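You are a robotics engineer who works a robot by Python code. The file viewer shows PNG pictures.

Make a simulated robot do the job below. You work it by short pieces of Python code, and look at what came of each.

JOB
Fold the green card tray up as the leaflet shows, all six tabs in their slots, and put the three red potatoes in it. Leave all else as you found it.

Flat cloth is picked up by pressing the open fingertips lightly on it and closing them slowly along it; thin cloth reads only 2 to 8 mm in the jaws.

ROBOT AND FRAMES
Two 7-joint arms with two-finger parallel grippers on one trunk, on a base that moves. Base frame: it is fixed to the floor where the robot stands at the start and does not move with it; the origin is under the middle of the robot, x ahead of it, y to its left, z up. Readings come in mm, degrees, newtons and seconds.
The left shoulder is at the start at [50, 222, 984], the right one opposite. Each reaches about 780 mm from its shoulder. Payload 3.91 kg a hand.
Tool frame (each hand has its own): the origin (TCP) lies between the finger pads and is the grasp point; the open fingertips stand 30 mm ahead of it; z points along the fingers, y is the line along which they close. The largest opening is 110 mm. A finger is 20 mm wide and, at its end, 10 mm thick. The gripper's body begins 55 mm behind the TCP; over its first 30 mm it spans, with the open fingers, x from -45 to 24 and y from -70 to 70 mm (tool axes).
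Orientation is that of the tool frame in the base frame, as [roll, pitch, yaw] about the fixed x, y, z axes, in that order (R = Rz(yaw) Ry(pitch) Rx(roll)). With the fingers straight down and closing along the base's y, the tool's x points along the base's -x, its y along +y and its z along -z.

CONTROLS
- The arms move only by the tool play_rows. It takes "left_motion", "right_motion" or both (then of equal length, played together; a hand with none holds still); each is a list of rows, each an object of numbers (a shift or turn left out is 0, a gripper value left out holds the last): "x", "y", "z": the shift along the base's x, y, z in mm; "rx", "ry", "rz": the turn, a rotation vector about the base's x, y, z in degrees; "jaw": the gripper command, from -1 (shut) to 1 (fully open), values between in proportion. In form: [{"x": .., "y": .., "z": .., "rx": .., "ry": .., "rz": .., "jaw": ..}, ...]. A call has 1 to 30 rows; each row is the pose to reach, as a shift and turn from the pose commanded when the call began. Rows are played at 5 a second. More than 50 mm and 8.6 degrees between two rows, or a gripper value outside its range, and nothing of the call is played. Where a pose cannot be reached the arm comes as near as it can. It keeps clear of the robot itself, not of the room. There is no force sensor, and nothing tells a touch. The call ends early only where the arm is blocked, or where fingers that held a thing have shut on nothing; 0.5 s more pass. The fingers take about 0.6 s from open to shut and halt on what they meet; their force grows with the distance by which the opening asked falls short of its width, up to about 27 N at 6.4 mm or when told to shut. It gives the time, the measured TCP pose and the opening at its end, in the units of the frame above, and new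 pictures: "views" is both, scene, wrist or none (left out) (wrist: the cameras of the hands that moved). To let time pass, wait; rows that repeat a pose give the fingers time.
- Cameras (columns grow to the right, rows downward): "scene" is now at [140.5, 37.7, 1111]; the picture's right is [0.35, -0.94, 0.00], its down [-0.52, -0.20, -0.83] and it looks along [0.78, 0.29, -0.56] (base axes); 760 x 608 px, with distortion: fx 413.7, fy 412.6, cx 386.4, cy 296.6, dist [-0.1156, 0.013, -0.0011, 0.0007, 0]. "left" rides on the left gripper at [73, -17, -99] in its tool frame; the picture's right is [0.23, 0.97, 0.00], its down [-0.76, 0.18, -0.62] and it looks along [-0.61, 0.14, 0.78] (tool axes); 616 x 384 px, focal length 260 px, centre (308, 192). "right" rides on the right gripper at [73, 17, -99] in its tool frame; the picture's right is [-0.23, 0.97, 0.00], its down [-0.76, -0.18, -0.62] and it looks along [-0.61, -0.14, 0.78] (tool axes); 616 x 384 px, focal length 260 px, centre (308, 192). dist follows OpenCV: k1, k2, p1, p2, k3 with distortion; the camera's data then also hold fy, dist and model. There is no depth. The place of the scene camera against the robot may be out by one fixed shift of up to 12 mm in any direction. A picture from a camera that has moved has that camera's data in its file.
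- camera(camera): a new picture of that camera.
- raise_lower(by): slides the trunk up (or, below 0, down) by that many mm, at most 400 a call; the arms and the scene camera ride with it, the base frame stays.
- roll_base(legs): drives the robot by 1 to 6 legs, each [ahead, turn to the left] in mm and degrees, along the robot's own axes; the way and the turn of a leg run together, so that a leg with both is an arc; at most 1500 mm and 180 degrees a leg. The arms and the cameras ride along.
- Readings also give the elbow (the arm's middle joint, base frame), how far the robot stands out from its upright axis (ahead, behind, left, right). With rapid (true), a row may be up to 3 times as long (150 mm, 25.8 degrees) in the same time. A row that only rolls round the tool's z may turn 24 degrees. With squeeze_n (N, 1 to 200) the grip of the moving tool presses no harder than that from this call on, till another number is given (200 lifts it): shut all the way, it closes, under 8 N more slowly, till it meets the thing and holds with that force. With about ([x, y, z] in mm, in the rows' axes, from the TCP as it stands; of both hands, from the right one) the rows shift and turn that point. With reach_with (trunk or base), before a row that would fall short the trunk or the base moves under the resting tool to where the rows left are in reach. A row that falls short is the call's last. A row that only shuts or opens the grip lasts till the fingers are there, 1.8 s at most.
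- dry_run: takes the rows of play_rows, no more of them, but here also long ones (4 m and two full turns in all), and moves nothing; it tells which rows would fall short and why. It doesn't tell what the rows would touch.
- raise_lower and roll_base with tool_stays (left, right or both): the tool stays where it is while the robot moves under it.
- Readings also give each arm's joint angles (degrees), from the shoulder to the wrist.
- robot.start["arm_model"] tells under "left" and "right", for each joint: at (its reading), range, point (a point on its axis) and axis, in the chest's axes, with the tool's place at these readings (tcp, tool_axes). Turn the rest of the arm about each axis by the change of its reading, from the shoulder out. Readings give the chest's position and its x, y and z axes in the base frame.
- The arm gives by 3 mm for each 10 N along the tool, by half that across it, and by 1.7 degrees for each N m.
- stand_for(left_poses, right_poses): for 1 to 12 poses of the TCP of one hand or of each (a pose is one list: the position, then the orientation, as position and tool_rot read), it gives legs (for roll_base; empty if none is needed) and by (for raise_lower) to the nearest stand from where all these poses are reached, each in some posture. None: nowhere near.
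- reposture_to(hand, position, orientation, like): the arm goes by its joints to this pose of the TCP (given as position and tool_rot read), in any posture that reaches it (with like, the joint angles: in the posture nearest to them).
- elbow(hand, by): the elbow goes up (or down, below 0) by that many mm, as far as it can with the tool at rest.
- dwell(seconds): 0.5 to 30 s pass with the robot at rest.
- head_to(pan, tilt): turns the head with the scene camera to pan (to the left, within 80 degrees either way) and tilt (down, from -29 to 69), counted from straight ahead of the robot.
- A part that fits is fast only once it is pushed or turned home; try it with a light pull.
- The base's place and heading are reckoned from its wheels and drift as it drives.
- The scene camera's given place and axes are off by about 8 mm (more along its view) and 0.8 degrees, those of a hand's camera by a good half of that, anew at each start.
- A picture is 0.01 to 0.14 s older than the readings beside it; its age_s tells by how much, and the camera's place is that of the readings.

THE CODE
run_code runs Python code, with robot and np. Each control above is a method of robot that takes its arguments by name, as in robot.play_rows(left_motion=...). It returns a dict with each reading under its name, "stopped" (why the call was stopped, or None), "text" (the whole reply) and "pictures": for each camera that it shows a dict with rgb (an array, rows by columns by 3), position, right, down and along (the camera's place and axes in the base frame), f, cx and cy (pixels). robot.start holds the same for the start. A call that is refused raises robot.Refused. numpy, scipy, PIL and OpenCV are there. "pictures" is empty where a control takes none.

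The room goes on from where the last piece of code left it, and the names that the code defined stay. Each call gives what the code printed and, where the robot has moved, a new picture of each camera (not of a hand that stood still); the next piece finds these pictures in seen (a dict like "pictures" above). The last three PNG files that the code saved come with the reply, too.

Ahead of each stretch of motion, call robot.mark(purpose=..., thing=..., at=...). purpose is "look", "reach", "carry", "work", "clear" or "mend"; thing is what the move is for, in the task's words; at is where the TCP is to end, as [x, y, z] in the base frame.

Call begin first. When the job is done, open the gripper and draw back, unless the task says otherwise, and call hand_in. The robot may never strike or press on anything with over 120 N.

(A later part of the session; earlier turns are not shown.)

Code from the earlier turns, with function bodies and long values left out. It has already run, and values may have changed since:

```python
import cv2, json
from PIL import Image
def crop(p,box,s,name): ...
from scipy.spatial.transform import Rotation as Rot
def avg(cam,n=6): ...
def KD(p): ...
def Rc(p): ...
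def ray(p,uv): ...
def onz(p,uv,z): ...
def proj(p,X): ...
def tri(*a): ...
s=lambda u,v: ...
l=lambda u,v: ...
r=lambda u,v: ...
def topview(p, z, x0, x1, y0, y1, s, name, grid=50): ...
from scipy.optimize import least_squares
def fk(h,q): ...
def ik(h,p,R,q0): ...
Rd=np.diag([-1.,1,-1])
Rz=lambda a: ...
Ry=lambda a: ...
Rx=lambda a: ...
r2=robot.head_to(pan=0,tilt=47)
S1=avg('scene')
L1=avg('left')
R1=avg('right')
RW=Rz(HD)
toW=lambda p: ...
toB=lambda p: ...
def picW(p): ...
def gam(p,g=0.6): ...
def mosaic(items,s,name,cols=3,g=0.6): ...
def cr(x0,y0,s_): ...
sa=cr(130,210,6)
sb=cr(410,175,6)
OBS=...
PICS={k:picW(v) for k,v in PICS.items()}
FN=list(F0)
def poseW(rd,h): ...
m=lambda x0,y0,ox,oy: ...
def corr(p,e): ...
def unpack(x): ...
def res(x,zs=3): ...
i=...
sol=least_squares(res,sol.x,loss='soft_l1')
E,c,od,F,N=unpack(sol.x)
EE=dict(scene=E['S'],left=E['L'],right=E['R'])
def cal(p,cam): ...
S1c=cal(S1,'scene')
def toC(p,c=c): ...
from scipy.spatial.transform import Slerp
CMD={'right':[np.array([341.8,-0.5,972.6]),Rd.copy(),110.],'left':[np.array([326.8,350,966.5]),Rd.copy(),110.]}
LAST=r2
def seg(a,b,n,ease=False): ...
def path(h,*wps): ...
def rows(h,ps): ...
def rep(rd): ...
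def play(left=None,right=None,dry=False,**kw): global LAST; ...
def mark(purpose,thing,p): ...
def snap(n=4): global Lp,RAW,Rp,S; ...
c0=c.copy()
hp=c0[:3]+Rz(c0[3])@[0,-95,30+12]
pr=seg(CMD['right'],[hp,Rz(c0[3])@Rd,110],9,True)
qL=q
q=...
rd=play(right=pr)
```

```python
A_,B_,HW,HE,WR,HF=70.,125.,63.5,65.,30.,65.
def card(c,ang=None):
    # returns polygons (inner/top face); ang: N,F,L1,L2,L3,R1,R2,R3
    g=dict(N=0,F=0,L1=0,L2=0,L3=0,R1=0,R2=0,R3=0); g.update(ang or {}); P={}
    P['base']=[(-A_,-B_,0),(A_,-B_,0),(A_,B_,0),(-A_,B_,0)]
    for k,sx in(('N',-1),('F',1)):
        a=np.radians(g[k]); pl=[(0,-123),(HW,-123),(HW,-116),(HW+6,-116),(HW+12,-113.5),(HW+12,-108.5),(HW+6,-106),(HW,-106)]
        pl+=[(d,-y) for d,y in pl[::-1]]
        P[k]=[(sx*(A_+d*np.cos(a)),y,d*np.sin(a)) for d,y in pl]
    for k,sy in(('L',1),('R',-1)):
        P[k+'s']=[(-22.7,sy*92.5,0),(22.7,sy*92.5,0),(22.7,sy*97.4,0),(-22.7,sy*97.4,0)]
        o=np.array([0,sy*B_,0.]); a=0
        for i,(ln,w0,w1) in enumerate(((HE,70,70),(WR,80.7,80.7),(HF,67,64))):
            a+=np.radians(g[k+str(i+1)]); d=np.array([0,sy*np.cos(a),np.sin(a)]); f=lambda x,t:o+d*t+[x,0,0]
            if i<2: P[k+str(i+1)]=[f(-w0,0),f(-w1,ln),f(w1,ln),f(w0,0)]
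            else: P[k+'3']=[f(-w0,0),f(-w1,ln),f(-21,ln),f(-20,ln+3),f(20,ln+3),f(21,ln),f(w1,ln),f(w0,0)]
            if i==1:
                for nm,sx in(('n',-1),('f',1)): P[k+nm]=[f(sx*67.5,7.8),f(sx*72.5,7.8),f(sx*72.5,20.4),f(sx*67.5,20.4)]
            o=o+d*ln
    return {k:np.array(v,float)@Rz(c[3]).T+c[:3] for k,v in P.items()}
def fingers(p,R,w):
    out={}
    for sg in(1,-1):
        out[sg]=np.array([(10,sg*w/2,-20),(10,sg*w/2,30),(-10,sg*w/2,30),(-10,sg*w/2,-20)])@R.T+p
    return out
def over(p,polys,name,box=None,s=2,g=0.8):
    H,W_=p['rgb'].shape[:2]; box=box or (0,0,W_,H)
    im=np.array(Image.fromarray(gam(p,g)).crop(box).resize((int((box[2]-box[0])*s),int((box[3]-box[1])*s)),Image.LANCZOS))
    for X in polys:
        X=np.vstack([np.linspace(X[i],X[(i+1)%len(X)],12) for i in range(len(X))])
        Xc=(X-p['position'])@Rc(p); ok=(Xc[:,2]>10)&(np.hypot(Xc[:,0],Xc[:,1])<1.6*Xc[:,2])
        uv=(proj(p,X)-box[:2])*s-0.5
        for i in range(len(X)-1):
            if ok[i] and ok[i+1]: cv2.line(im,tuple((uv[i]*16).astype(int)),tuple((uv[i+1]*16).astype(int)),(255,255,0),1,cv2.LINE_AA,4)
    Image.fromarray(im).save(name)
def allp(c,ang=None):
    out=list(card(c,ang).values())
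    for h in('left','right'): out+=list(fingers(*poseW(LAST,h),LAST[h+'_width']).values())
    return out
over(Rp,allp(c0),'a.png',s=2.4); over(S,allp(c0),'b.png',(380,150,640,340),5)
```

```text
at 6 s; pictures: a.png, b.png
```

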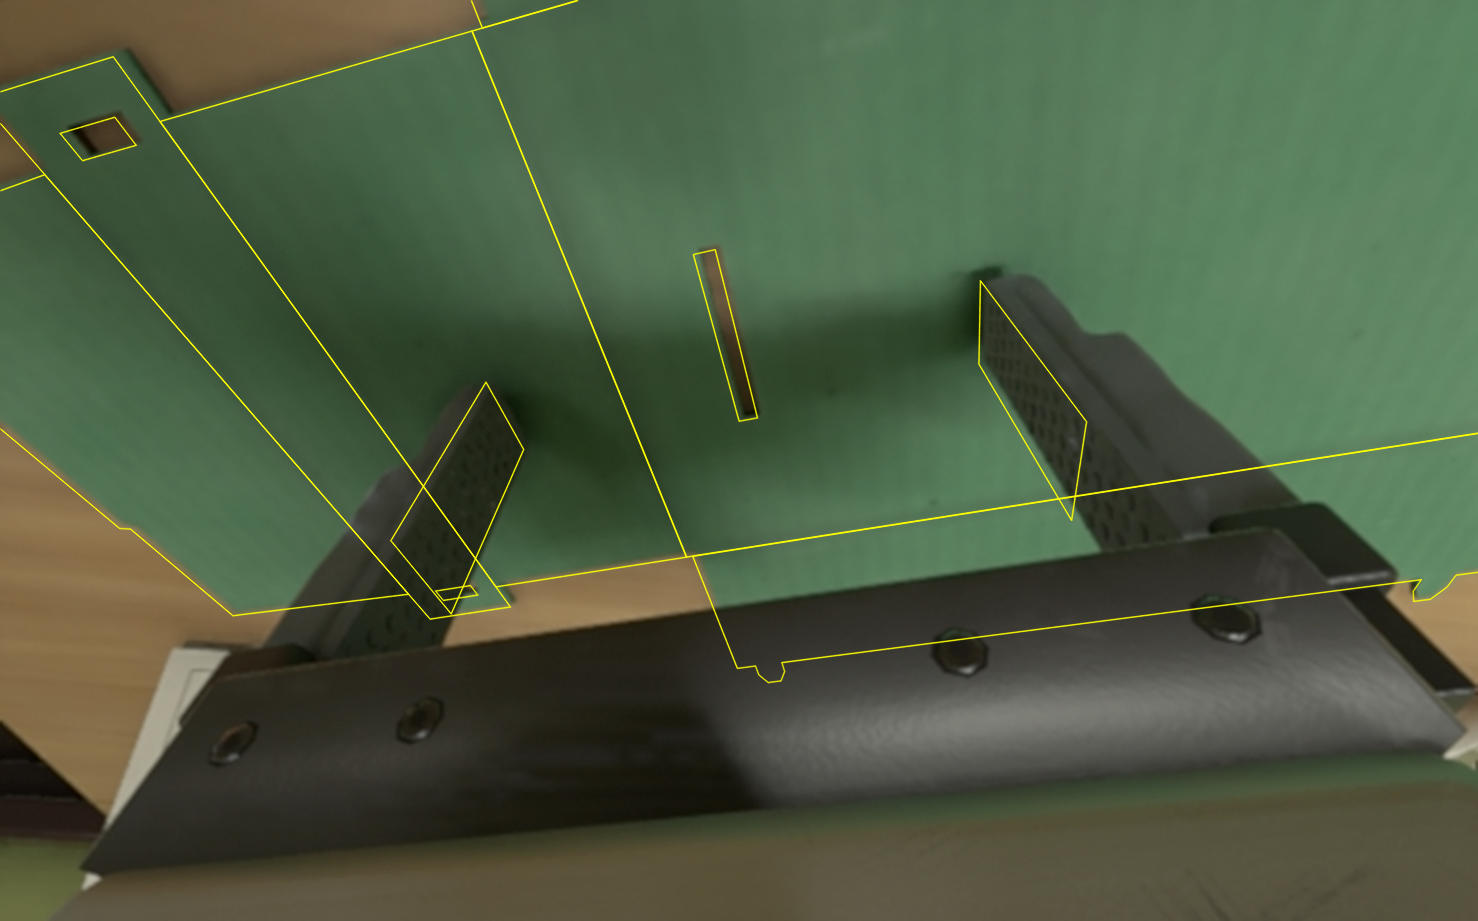

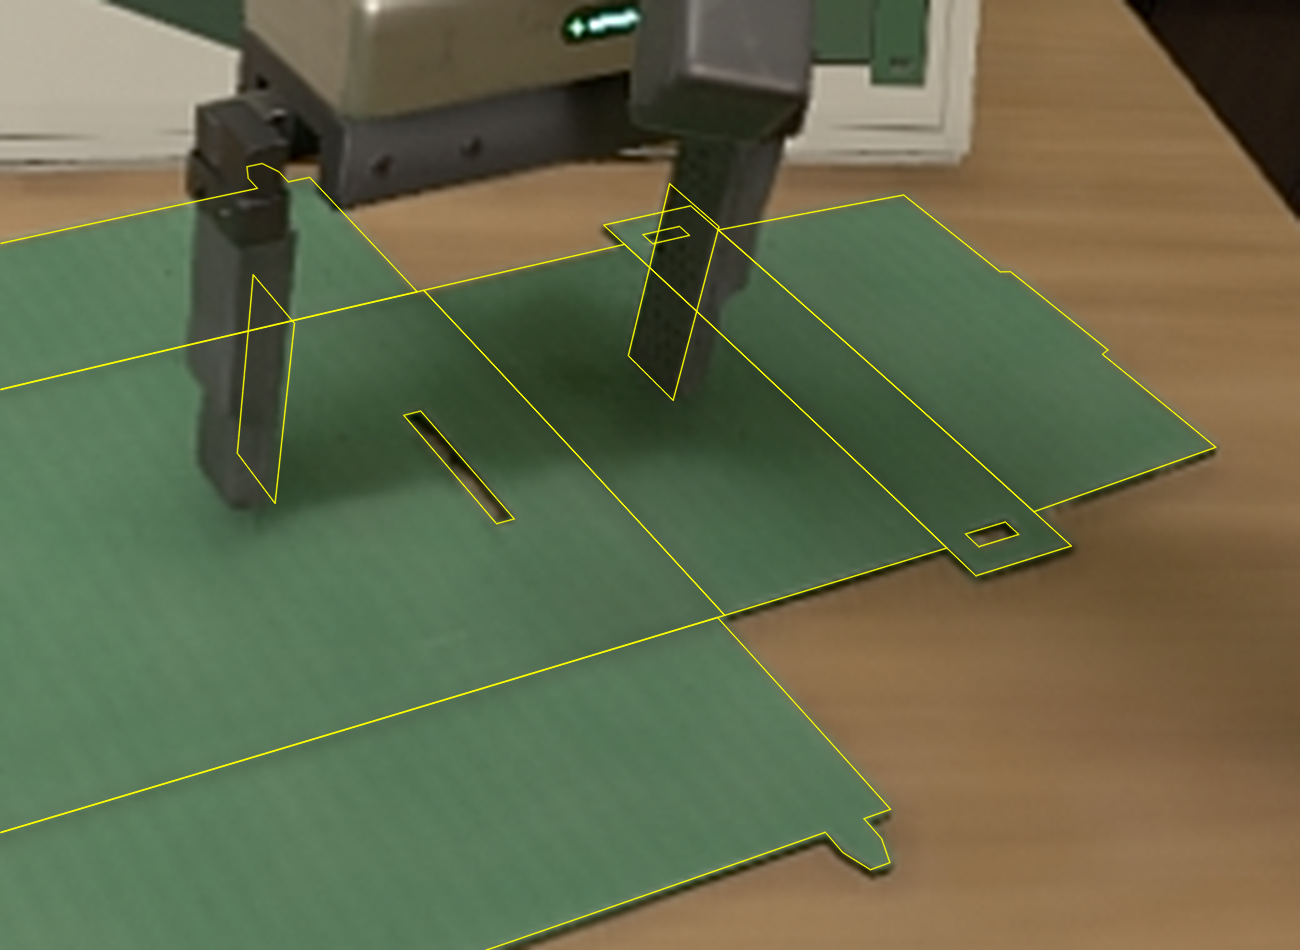

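```python
p=CMD['right'][0].copy(); p[2]=788.3
mark('reach','green card tray',p)
rd=play(right=seg(CMD['right'],[p,CMD['right'][1],110],4))
```

```text
left [326.48 350.85 966.  ] err [-0.32  0.85 -0.5 ] rot [-0.  -0.2 -0.1] w 110.2 [  1. 120.  16. 115. 124. -91.  29.]
right [ 539.94 -103.97  793.1 ] err [ 1.38 -0.4   4.8 ] rot [ 0.18 -0.46 -0.07] w 110.0 [  91.   21.  -92.   70.  -89.   88. -152.]
t 7.4 stopped None chest [ -0.87  -0.3  985.  ]
at 7 s; pictures: scene, right
```

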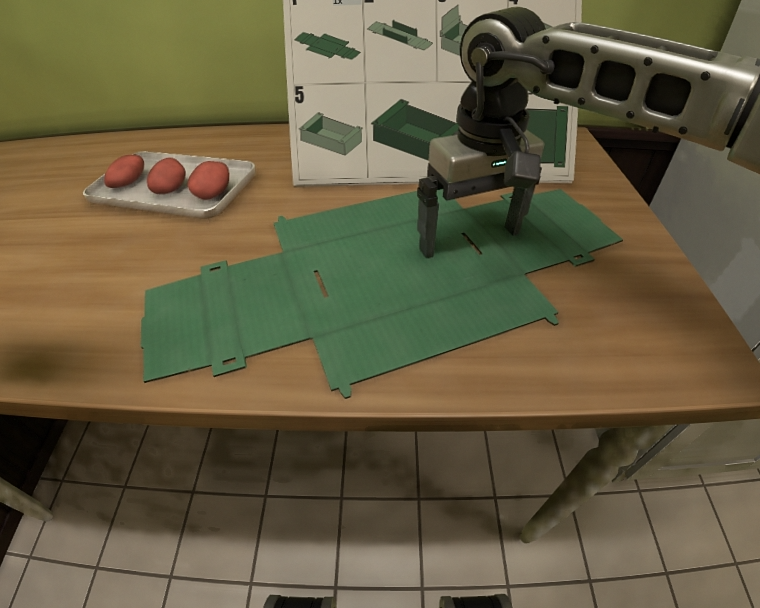

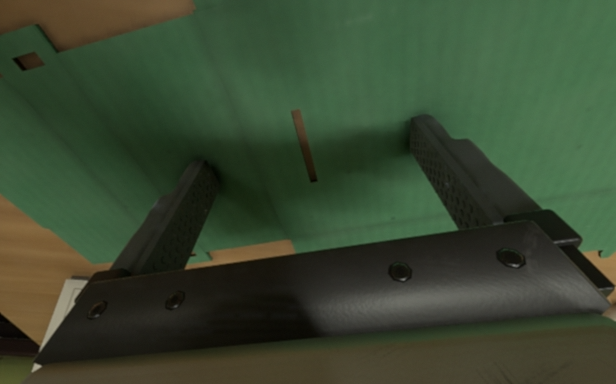

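```python
snap(); SNAP3=(dict(RAW),rd)
p1=CMD['right'][0]+[-3,0,2]; p2=np.array([430.,-95,790.3])
mark('carry','green card tray',p2)
a=[p1,CMD['right'][1],110]
rd=play(right=[a]+seg(a,[p2,Rd,110],10,True))
snap(); c1=np.array([432,0,c0[2],0]); over(S,allp(c1),'a.png',(90,170,690,450),2.5)
crop(SNAP3[0]['right'],(0,0,340,280),4,'b.png')
```

```text
left [326.61 350.91 965.7 ] err [-0.19  0.91 -0.8 ] rot [-0.  -0.1 -0.1] w 110.2 [  1. 120.  16. 115. 124. -91.  29.]
right [431.52 -94.49 792.9 ] err [1.52 0.51 2.6 ] rot [ 0.1 -0.1 -0.2] w 110.0 [  92.   31.  -93.  102.  -89.   88. -109.]
t 10.1 stopped None chest [ -0.39   0.37 985.9 ]
at 10 s; pictures: scene, right, a.png, b.png
```

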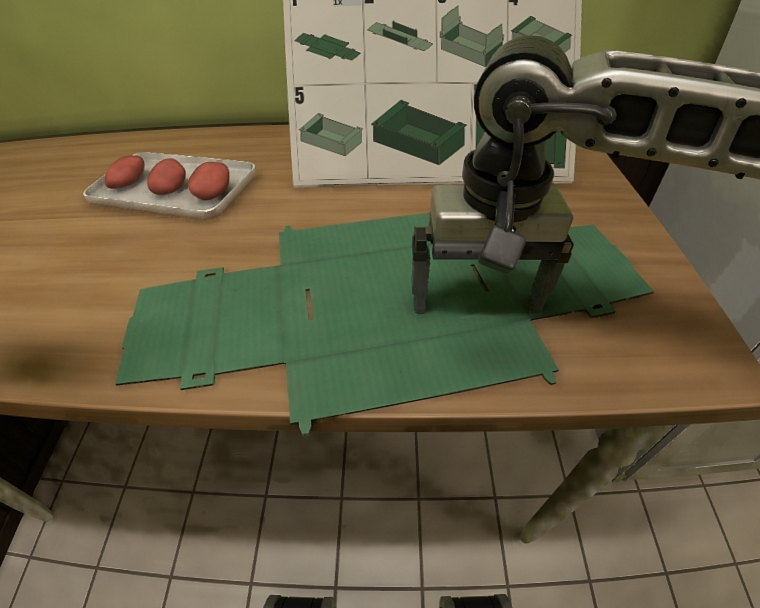

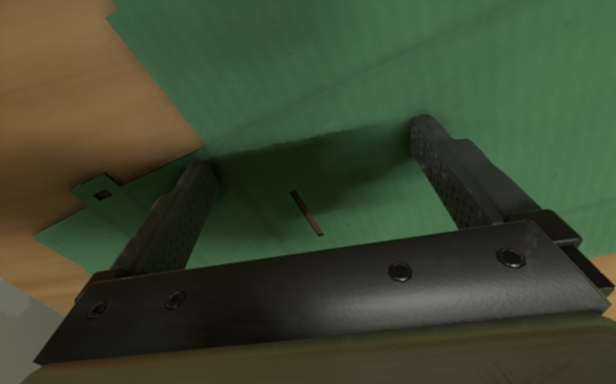

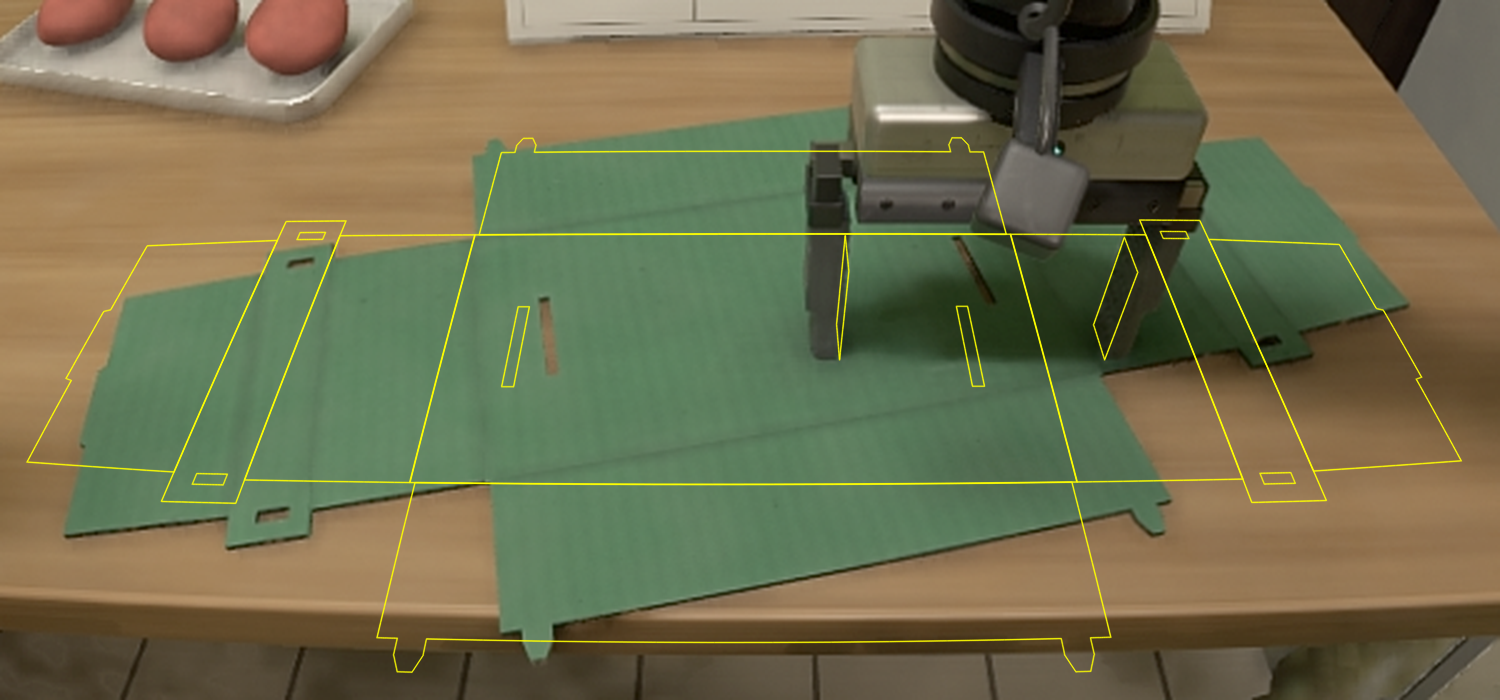

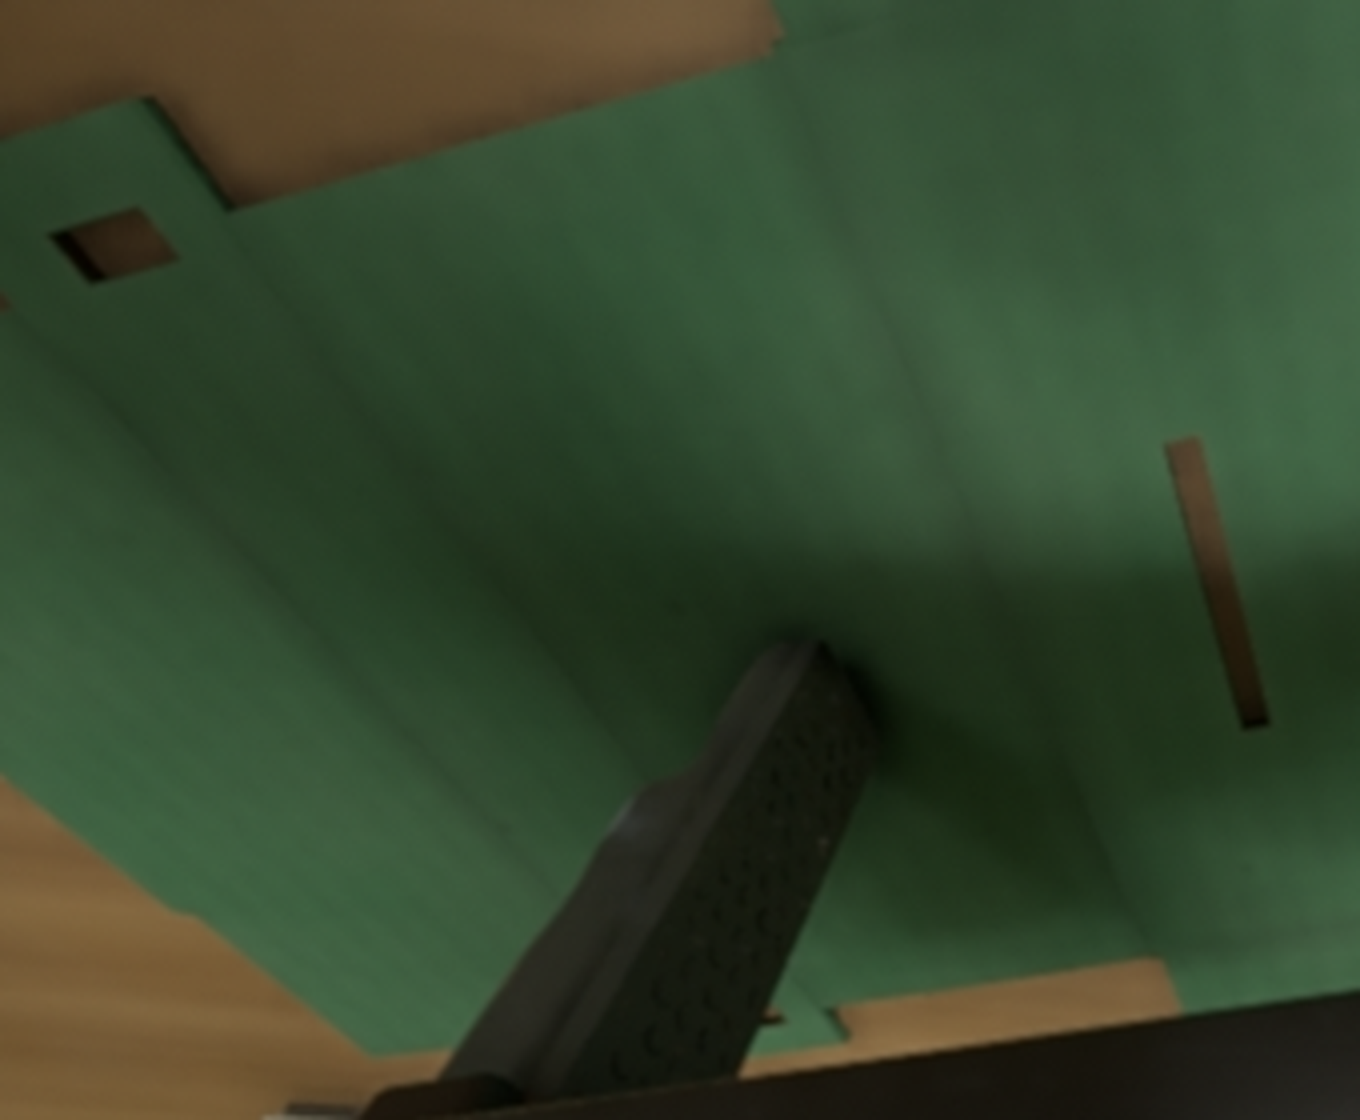

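```python
q4=cr(0,0,4)
OBS['R3']=[('ear2',-1,-1,q4(141,98)),('in2',-1,-1,q4(225,211)),('rs',-1,-1,q4(114,245)),('base',-1,-1,q4(785,45)),('slot',-1,-1,q4(1182,440)),('slot',1,-1,q4(1256,727)),('base',1,-1,q4(1160,957)),('in2',1,-1,q4(828,1008)),('flap',1,-1,q4(370,1057)),('ear2',1,-1,q4(845,1042))]
PICS['R3']=picW(SNAP3[0]['right'])
def unpack(x): return dict(S=x[0:6],L=x[6:12],R=x[12:18]),x[18:22],x[22:25],x[25:25+3*len(FN)].reshape(-1,3),x[-42:].reshape(7,6)
for zc in (None,763.1):
    so=least_squares(lambda x:np.r_[res(x,0.3),0 if zc is None else (x[20]-zc)/0.4],np.r_[sol.x,np.zeros(6)],loss='soft_l1'); E,c,od,F,N=unpack(so.x)
    print(so.cost,E,c,od); print({n:tuple(f_[:2].round(1)) for n,f_ in zip(FN,F.astype(float))})
EE=dict(scene=E['S'],left=E['L'],right=E['R'])
from scipy.ndimage import map_coordinates
def green(p):
    a=p['rgb'].astype(float); return (a[...,1]-a[...,0])
def fitpose(p,c,ang=None,keys=None,rng=(14,6,3,2),pr=True):
    c=np.array(c,float); G=green(p); V=p['rgb'].astype(float)[...,0]
    for rg in rng:
        P=card(np.zeros(4),ang); pts=[];nrm=[];tg=[]
        for k in keys or ['N','F','L1','L2','L3','R1','R2','R3']:
            X=P[k]
            for i in range(len(X)):
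                a,b=X[i],X[(i+1)%len(X)]; ln=np.linalg.norm(b-a)
                if ln<15: continue
                for t in np.arange(5,ln-4,4)/ln:
                    x=a+(b-a)*t; w=np.array([x,x+(b-a)/ln])@Rz(c[3]).T+c[:3]; uv=proj(p,w); d=uv[1]-uv[0]; n=np.array([d[1],-d[0]])/np.linalg.norm(d)
                    ss=np.arange(-rg-3,rg+3.01,0.25); q=uv[0]+ss[:,None]*n-0.5
                    if q.min()<0 or q[:,0].max()>G.shape[1]-1 or q[:,1].max()>G.shape[0]-1: continue
                    g=map_coordinates(G,[q[:,1],q[:,0]],order=1)
                    if g[0]<g[-1]: g=g[::-1]; n=-n
                    if g[0]<14 or g[-1]>-14: continue
                    th=g[0]*0.5; j=np.argmax(g<th)
                    v=map_coordinates(V,(uv[0]+(ss[j]+np.arange(0,2.5,.25))[:,None]*n-0.5).T[::-1],order=1)
                    if v.min()>0.75*v[0]: th=(g[0]+g[-1])/2; j=np.argmax(g<th)
                    s0=ss[j-1]+0.25*(g[j-1]-th)/(g[j-1]-g[j]); pts.append(x);nrm.append(n);tg.append(uv[0]+s0*n)
        pts,nrm,tg=map(np.array,(pts,nrm,tg))
        f=lambda y:((proj(p,pts@Rz(y[2]).T+[y[0],y[1],c[2]])-tg)*nrm).sum(1)
        so=least_squares(f,c[[0,1,3]],loss='soft_l1',f_scale=0.5); c[[0,1,3]]=so.x
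    if pr: print('fit',c,len(pts),np.median(np.abs(so.fun)).round(2))
    return c
snap()
c1=fitpose(S,[462,-10,763,12]); fitpose(Rp,c1); fitpose(Lp,c1)
over(S,allp(c1),'a.png',(90,170,690,450),2.5)
```

```text
54.67028946285495 {'S': array([-0.38,  3.14, 12.2 ,  0.97,  0.  ,  0.13]), 'L': array([-2.6 ,  0.35, -4.82, -0.02, -0.18,  0.1 ]), 'R': array([ 2.04, -0.48,  7.05,  0.06,  0.33, -0.43])} [502.36 -14.6  760.93  21.67] [-0.3  -1.73 -0.02]
{'flap': (np.float64(63.7), np.float64(284.2)), 'ear1': (np.float64(80.5), np.float64(220.0)), 'ear2': (np.float64(80.5), np.float64(189.7)), 'in1': (np.float64(66.9), np.float64(220.5)), 'in2': (np.float64(69.9), np.float64(189.3)), 'base': (np.float64(70.1), np.float64(122.9)), 'wall': (np.float64(133.1), np.float64(122.5)), 'tab': (np.float64(145.4), np.float64(110.9)), 'slot': (np.float64(22.6), np.float64(94.8)), 'rs': (np.float64(69.8), np.float64(203.7)), 'ft': (np.float64(20.0), np.float64(287.3))}
56.635340089060335 {'S': array([-0.6 ,  2.99, 11.61,  0.96,  0.03,  0.16]), 'L': array([-2.5 ,  0.43, -5.39, -0.03, -0.26,  0.1 ]), 'R': array([ 2.19, -0.3 ,  5.86,  0.05,  0.29, -0.41])} [501.3  -14.59 762.74  21.63] [-0.87 -1.78 -0.02]
{'flap': (np.float64(63.5), np.float64(283.4)), 'ear1': (np.float64(80.3), np.float64(219.5)), 'ear2': (np.float64(80.2), np.float64(189.2)), 'in1': (np.float64(66.7), np.float64(219.9)), 'in2': (np.float64(69.7), np.float64(188.8)), 'base': (np.float64(69.9), np.float64(122.6)), 'wall': (np.float64(132.8), np.float64(122.1)), 'tab': (np.float64(145.0), np.float64(110.6)), 'slot': (np.float64(22.6), np.float64(94.5)), 'rs': (np.float64(69.6), np.float64(203.1)), 'ft': (np.float64(19.9), np.float64(286.5))}
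fit [456.23 -11.04 763.    12.16] 294 0.31
fit [456.71 -10.8  763.    12.13] 40 0.22
fit [457.44 -10.05 763.    12.11] 120 0.19
at 10 s; pictures: a.png
```

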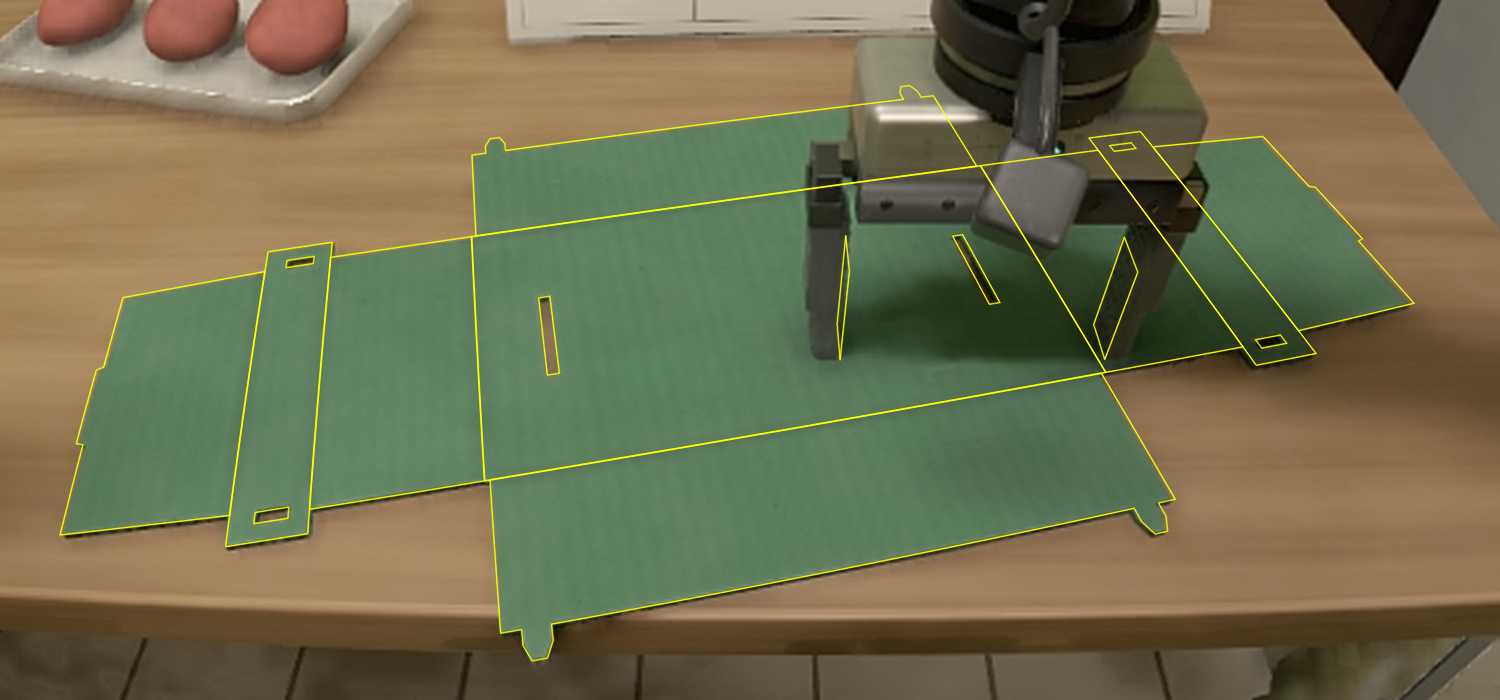

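```python
A_,B_,HW,HE,WR,HF=69.8,124.3,63.0,64.8,30.5,63.8
R3c=cal(SNAP3[0]['right'],'right')
for a,b in(((141,98),(155,96)),((49,236),(70,231)),((1254,727),(1251,711))):
    P0=onz(R3c,q4(*a),763); o,d=ray(R3c,q4(*b)); t=((P0-o)[:2]@d[:2])/(d[:2]@d[:2]); print('thick',763-(o+d*t)[2])
c1=np.array([456.8,-10.7,763,12.13]); C=c1.copy()
def cw(x,y,z=0,c=None):
    c=C if c is None else c
    return c[:3]+Rz(c[3])@np.array([x,y,z],float)
hR=Rz(C[3])@Rd
mark('reach','green card tray',cw(0,-85,22))
rd=play(right=path('right',([CMD['right'][0]+[2,0,11],Rd,110],1),([cw(0,-85,36),hR,110],3),([cw(0,-85,23),hR,110],2)))
pL=cw(95,60,140); RL=Rz(C[3]-90)@Rd
q,e=ik('left',pL-[0,0,985],RL,np.array([99,25,-84,70,92,-100,-25.])); print(q,e)
mark('reach','far long wall of the tray',pL)
def eul(R): return [float(v) for v in Rot.from_matrix(RW@R).as_euler('xyz',degrees=True)]
rd=robot.reposture_to(hand='left',position=[float(v) for v in toB(pL)],orientation=eul(RL),like=[float(v) for v in q])
CMD['left']=[pL,RL,110.]; LAST=rd; rep(rd)
snap(); fitpose(S,C); fitpose(Lp,C); fitpose(Rp,C)
```

```text
thick 1.7324364742418084
thick 2.5718178951381105
thick 4.06182799098076
left [325.89 349.9  966.7 ] err [-0.91 -0.1   0.2 ] rot [-0.  -0.2 -0.1] w 110.2 [  1. 120.  16. 115. 124. -91.  29.]
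right [473.91 -92.56 792.4 ] err [-0.75  1.25  6.4 ] rot [ 0.02 -0.1   0.17] w 110.0 [  91.   27.  -93.   90.  -89.   88. -130.]
t 11.6 stopped None chest [ -0.68  -0.91 986.4 ]
[  99.12   13.17  -83.62   62.16   94.01 -101.58  -27.97] 0.004033906393029784
left [536.48  68.2  903.9 ] err [-0.59  0.28  0.9 ] rot [-0.12  0.08 -0.13] w 110.2 [  99.   13.  -83.   62.   93. -102.  -28.]
right [474.   -92.59 792.3 ] err [-0.66  1.21  6.3 ] rot [ 0.02 -0.1   0.07] w 110.0 [  92.   27.  -93.   90.  -89.   88. -130.]
t 15.8 stopped None chest [  0.22  -0.52 984.1 ]
fit [455.16 -10.76 763.    12.11] 312 0.23
fit [457.26 -10.42 763.    11.85] 103 0.57
fit [456.84  -8.4  763.    11.93] 49 0.31
at 16 s; pictures: scene, right, left
```

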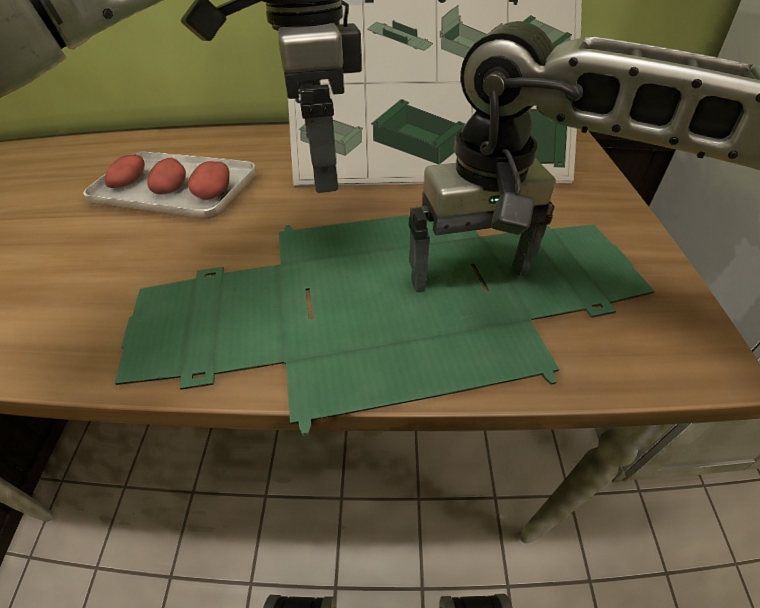

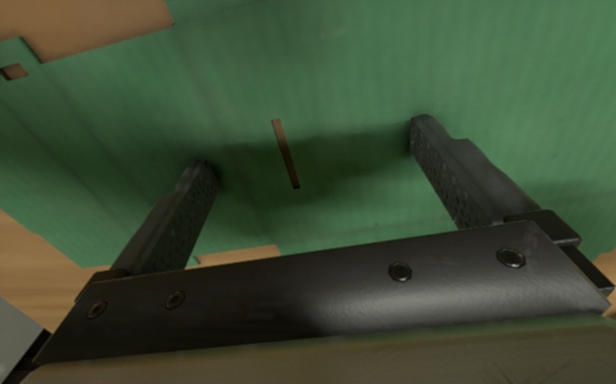

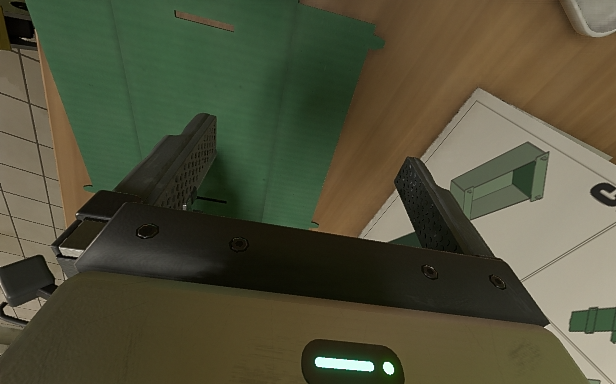

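```python
C=np.array([456.5,-10.4,762.8,12.1])
def pad(pe,R,w,sg): return [np.array(pe)-R@np.array([0,sg*w/2,30]),R,w]
def Rside(t): return Rz(C[3])@Ry(t)@Rz(-90)@Rd
g1=pad(cw(139,55,12),Rside(2.7),80,1); g2=pad(cw(137.5,55,-3),Rside(2.7),80,1)
mark('reach','far long wall of the tray',g2[0])
rd=play(left=seg(CMD['left'],g1,5,True)+seg(g1,g2,3))
snap(); cL=fitpose(Lp,C)
def padC(h,sg,c=None):
    c=C if c is None else c
    p,R=poseW(LAST,h); return toC(p+R@np.array([0,sg*LAST[h+'_width']/2,30]),c)
print(padC('left',1),padC('left',-1))
over(Lp,allp(C),'a.png',s=2.4); crop(gam(Lp),(330,110,450,210),10,'b.png')
```

```text
left [542.54  65.58 793.3 ] err [0.81 1.46 1.65] rot [-0.21 -0.45 -0.1 ] w 80.2 [ 88.  13. -87.  62.  90. -92. -29.]
right [474.   -92.59 792.3 ] err [-0.66  1.21  6.3 ] rot [ 0.02 -0.1   0.07] w 110.0 [  92.   27.  -92.   90.  -88.   88. -130.]
t 18.1 stopped None chest [  0.74   0.78 984.  ]
fit [454.55  -9.57 762.8   11.35] 40 0.59
[138.92  56.03  -1.08] [58.79 56.18  2.13]
at 18 s; pictures: scene, left, a.png, b.png
```

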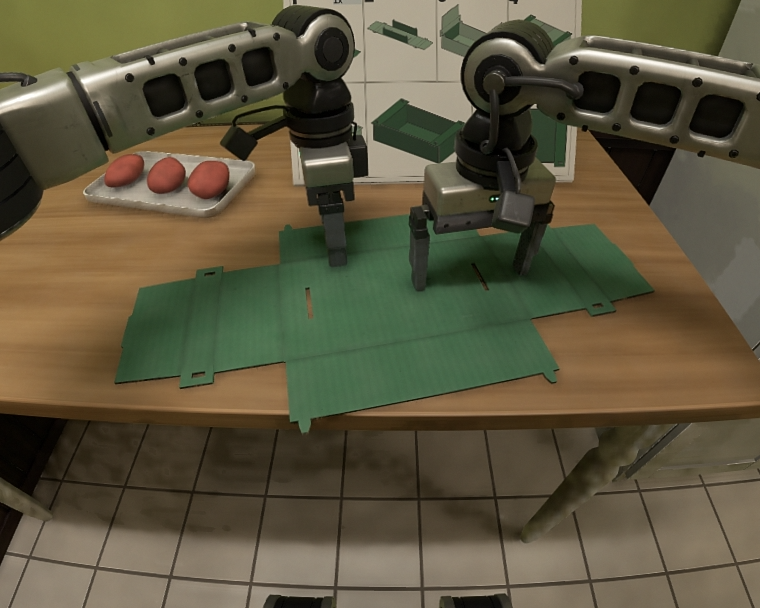

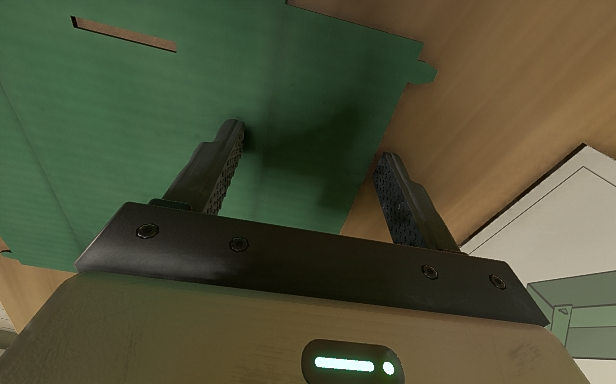

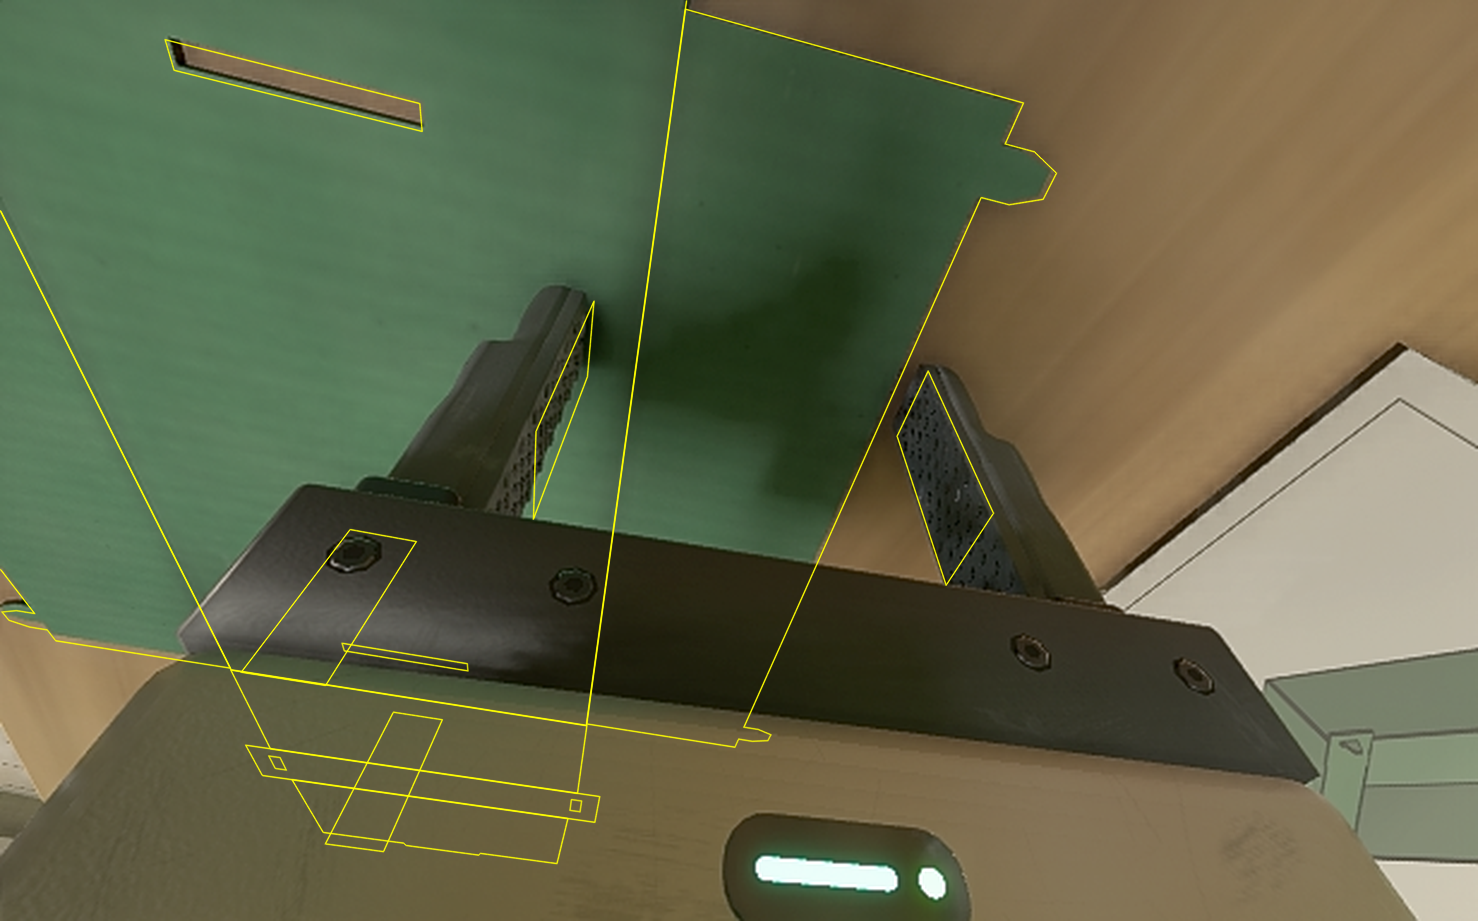

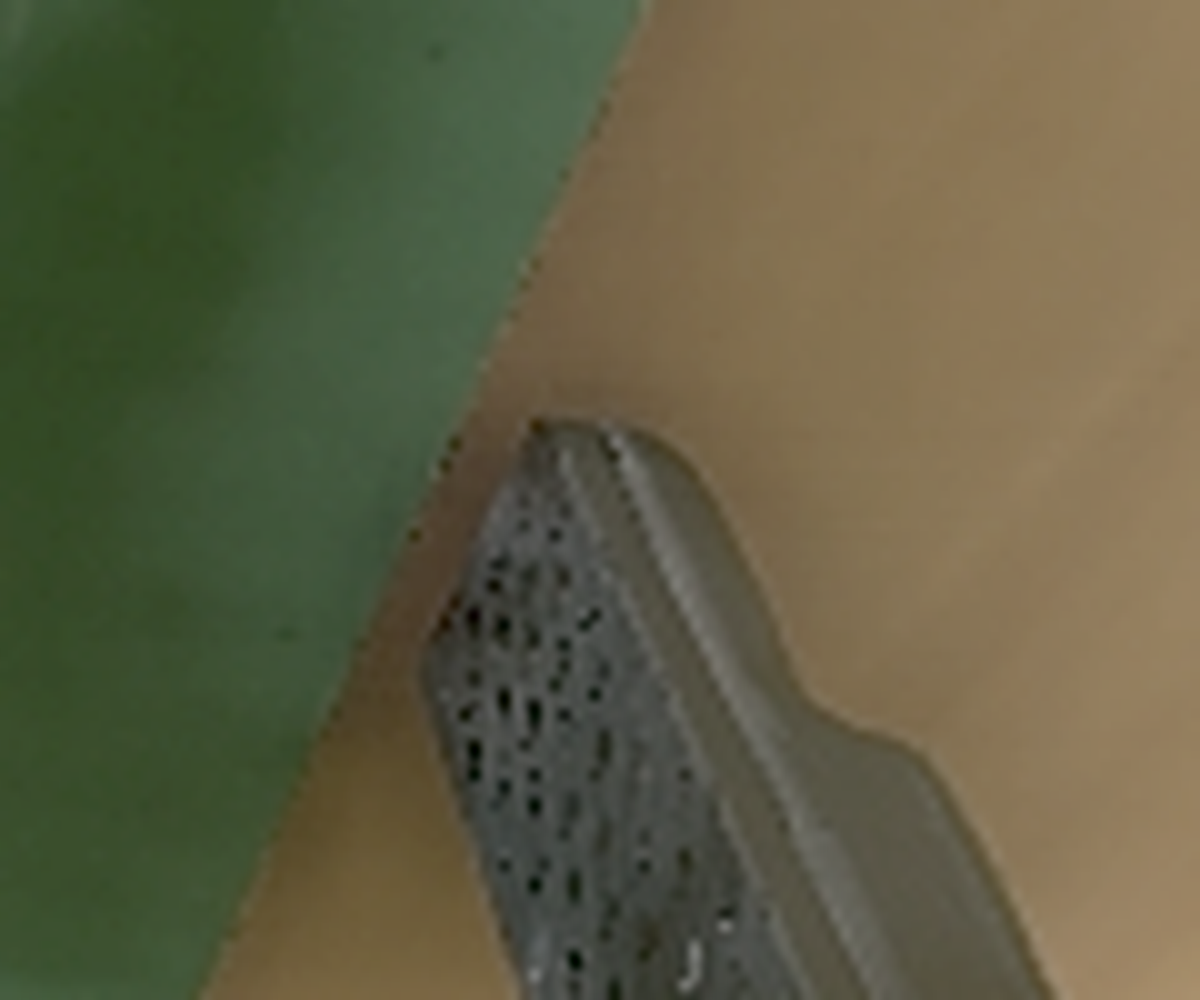

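```python
def arcF(th,x0=68.2,pre=6.5):
    t=np.radians(th); return pad(cw(x0+(63-pre)*np.cos(t),55,(63-2.5)*np.sin(t)-2.8*np.cos(t)),Rside(2.7),80,1)
ps=[pad(cw(131,55,-3.3),Rside(2.7),80,1),pad(cw(125,55,-3.3),Rside(2.7),80,1)]+[arcF(t) for t in(0.5,4,9,15,20)]
mark('work','far long wall of the tray',ps[-1][0])
rd=play(left=ps); snap(2); print(padC('left',1))
crop(gam(S),(260,190,460,300),7,'a.png'); over(Lp,allp(C,dict(F=20)),'b.png',s=2.4)
```

```text
left [526.55  61.05 811.8 ] err [ 0.67  0.33 -0.91] rot [-0.08 -0.12  0.  ] w 80.2 [ 90.  14. -86.  67.  91. -95. -26.]
right [473.63 -92.98 792.3 ] err [-1.03  0.82  6.3 ] rot [0.1  0.02 0.87] w 110.0 [  92.   27.  -92.   90.  -88.   88. -130.]
t 20.0 stopped None chest [  0.7    0.69 984.  ]
[122.17  55.12  17.21]
at 20 s; pictures: scene, left, a.png, b.png
```

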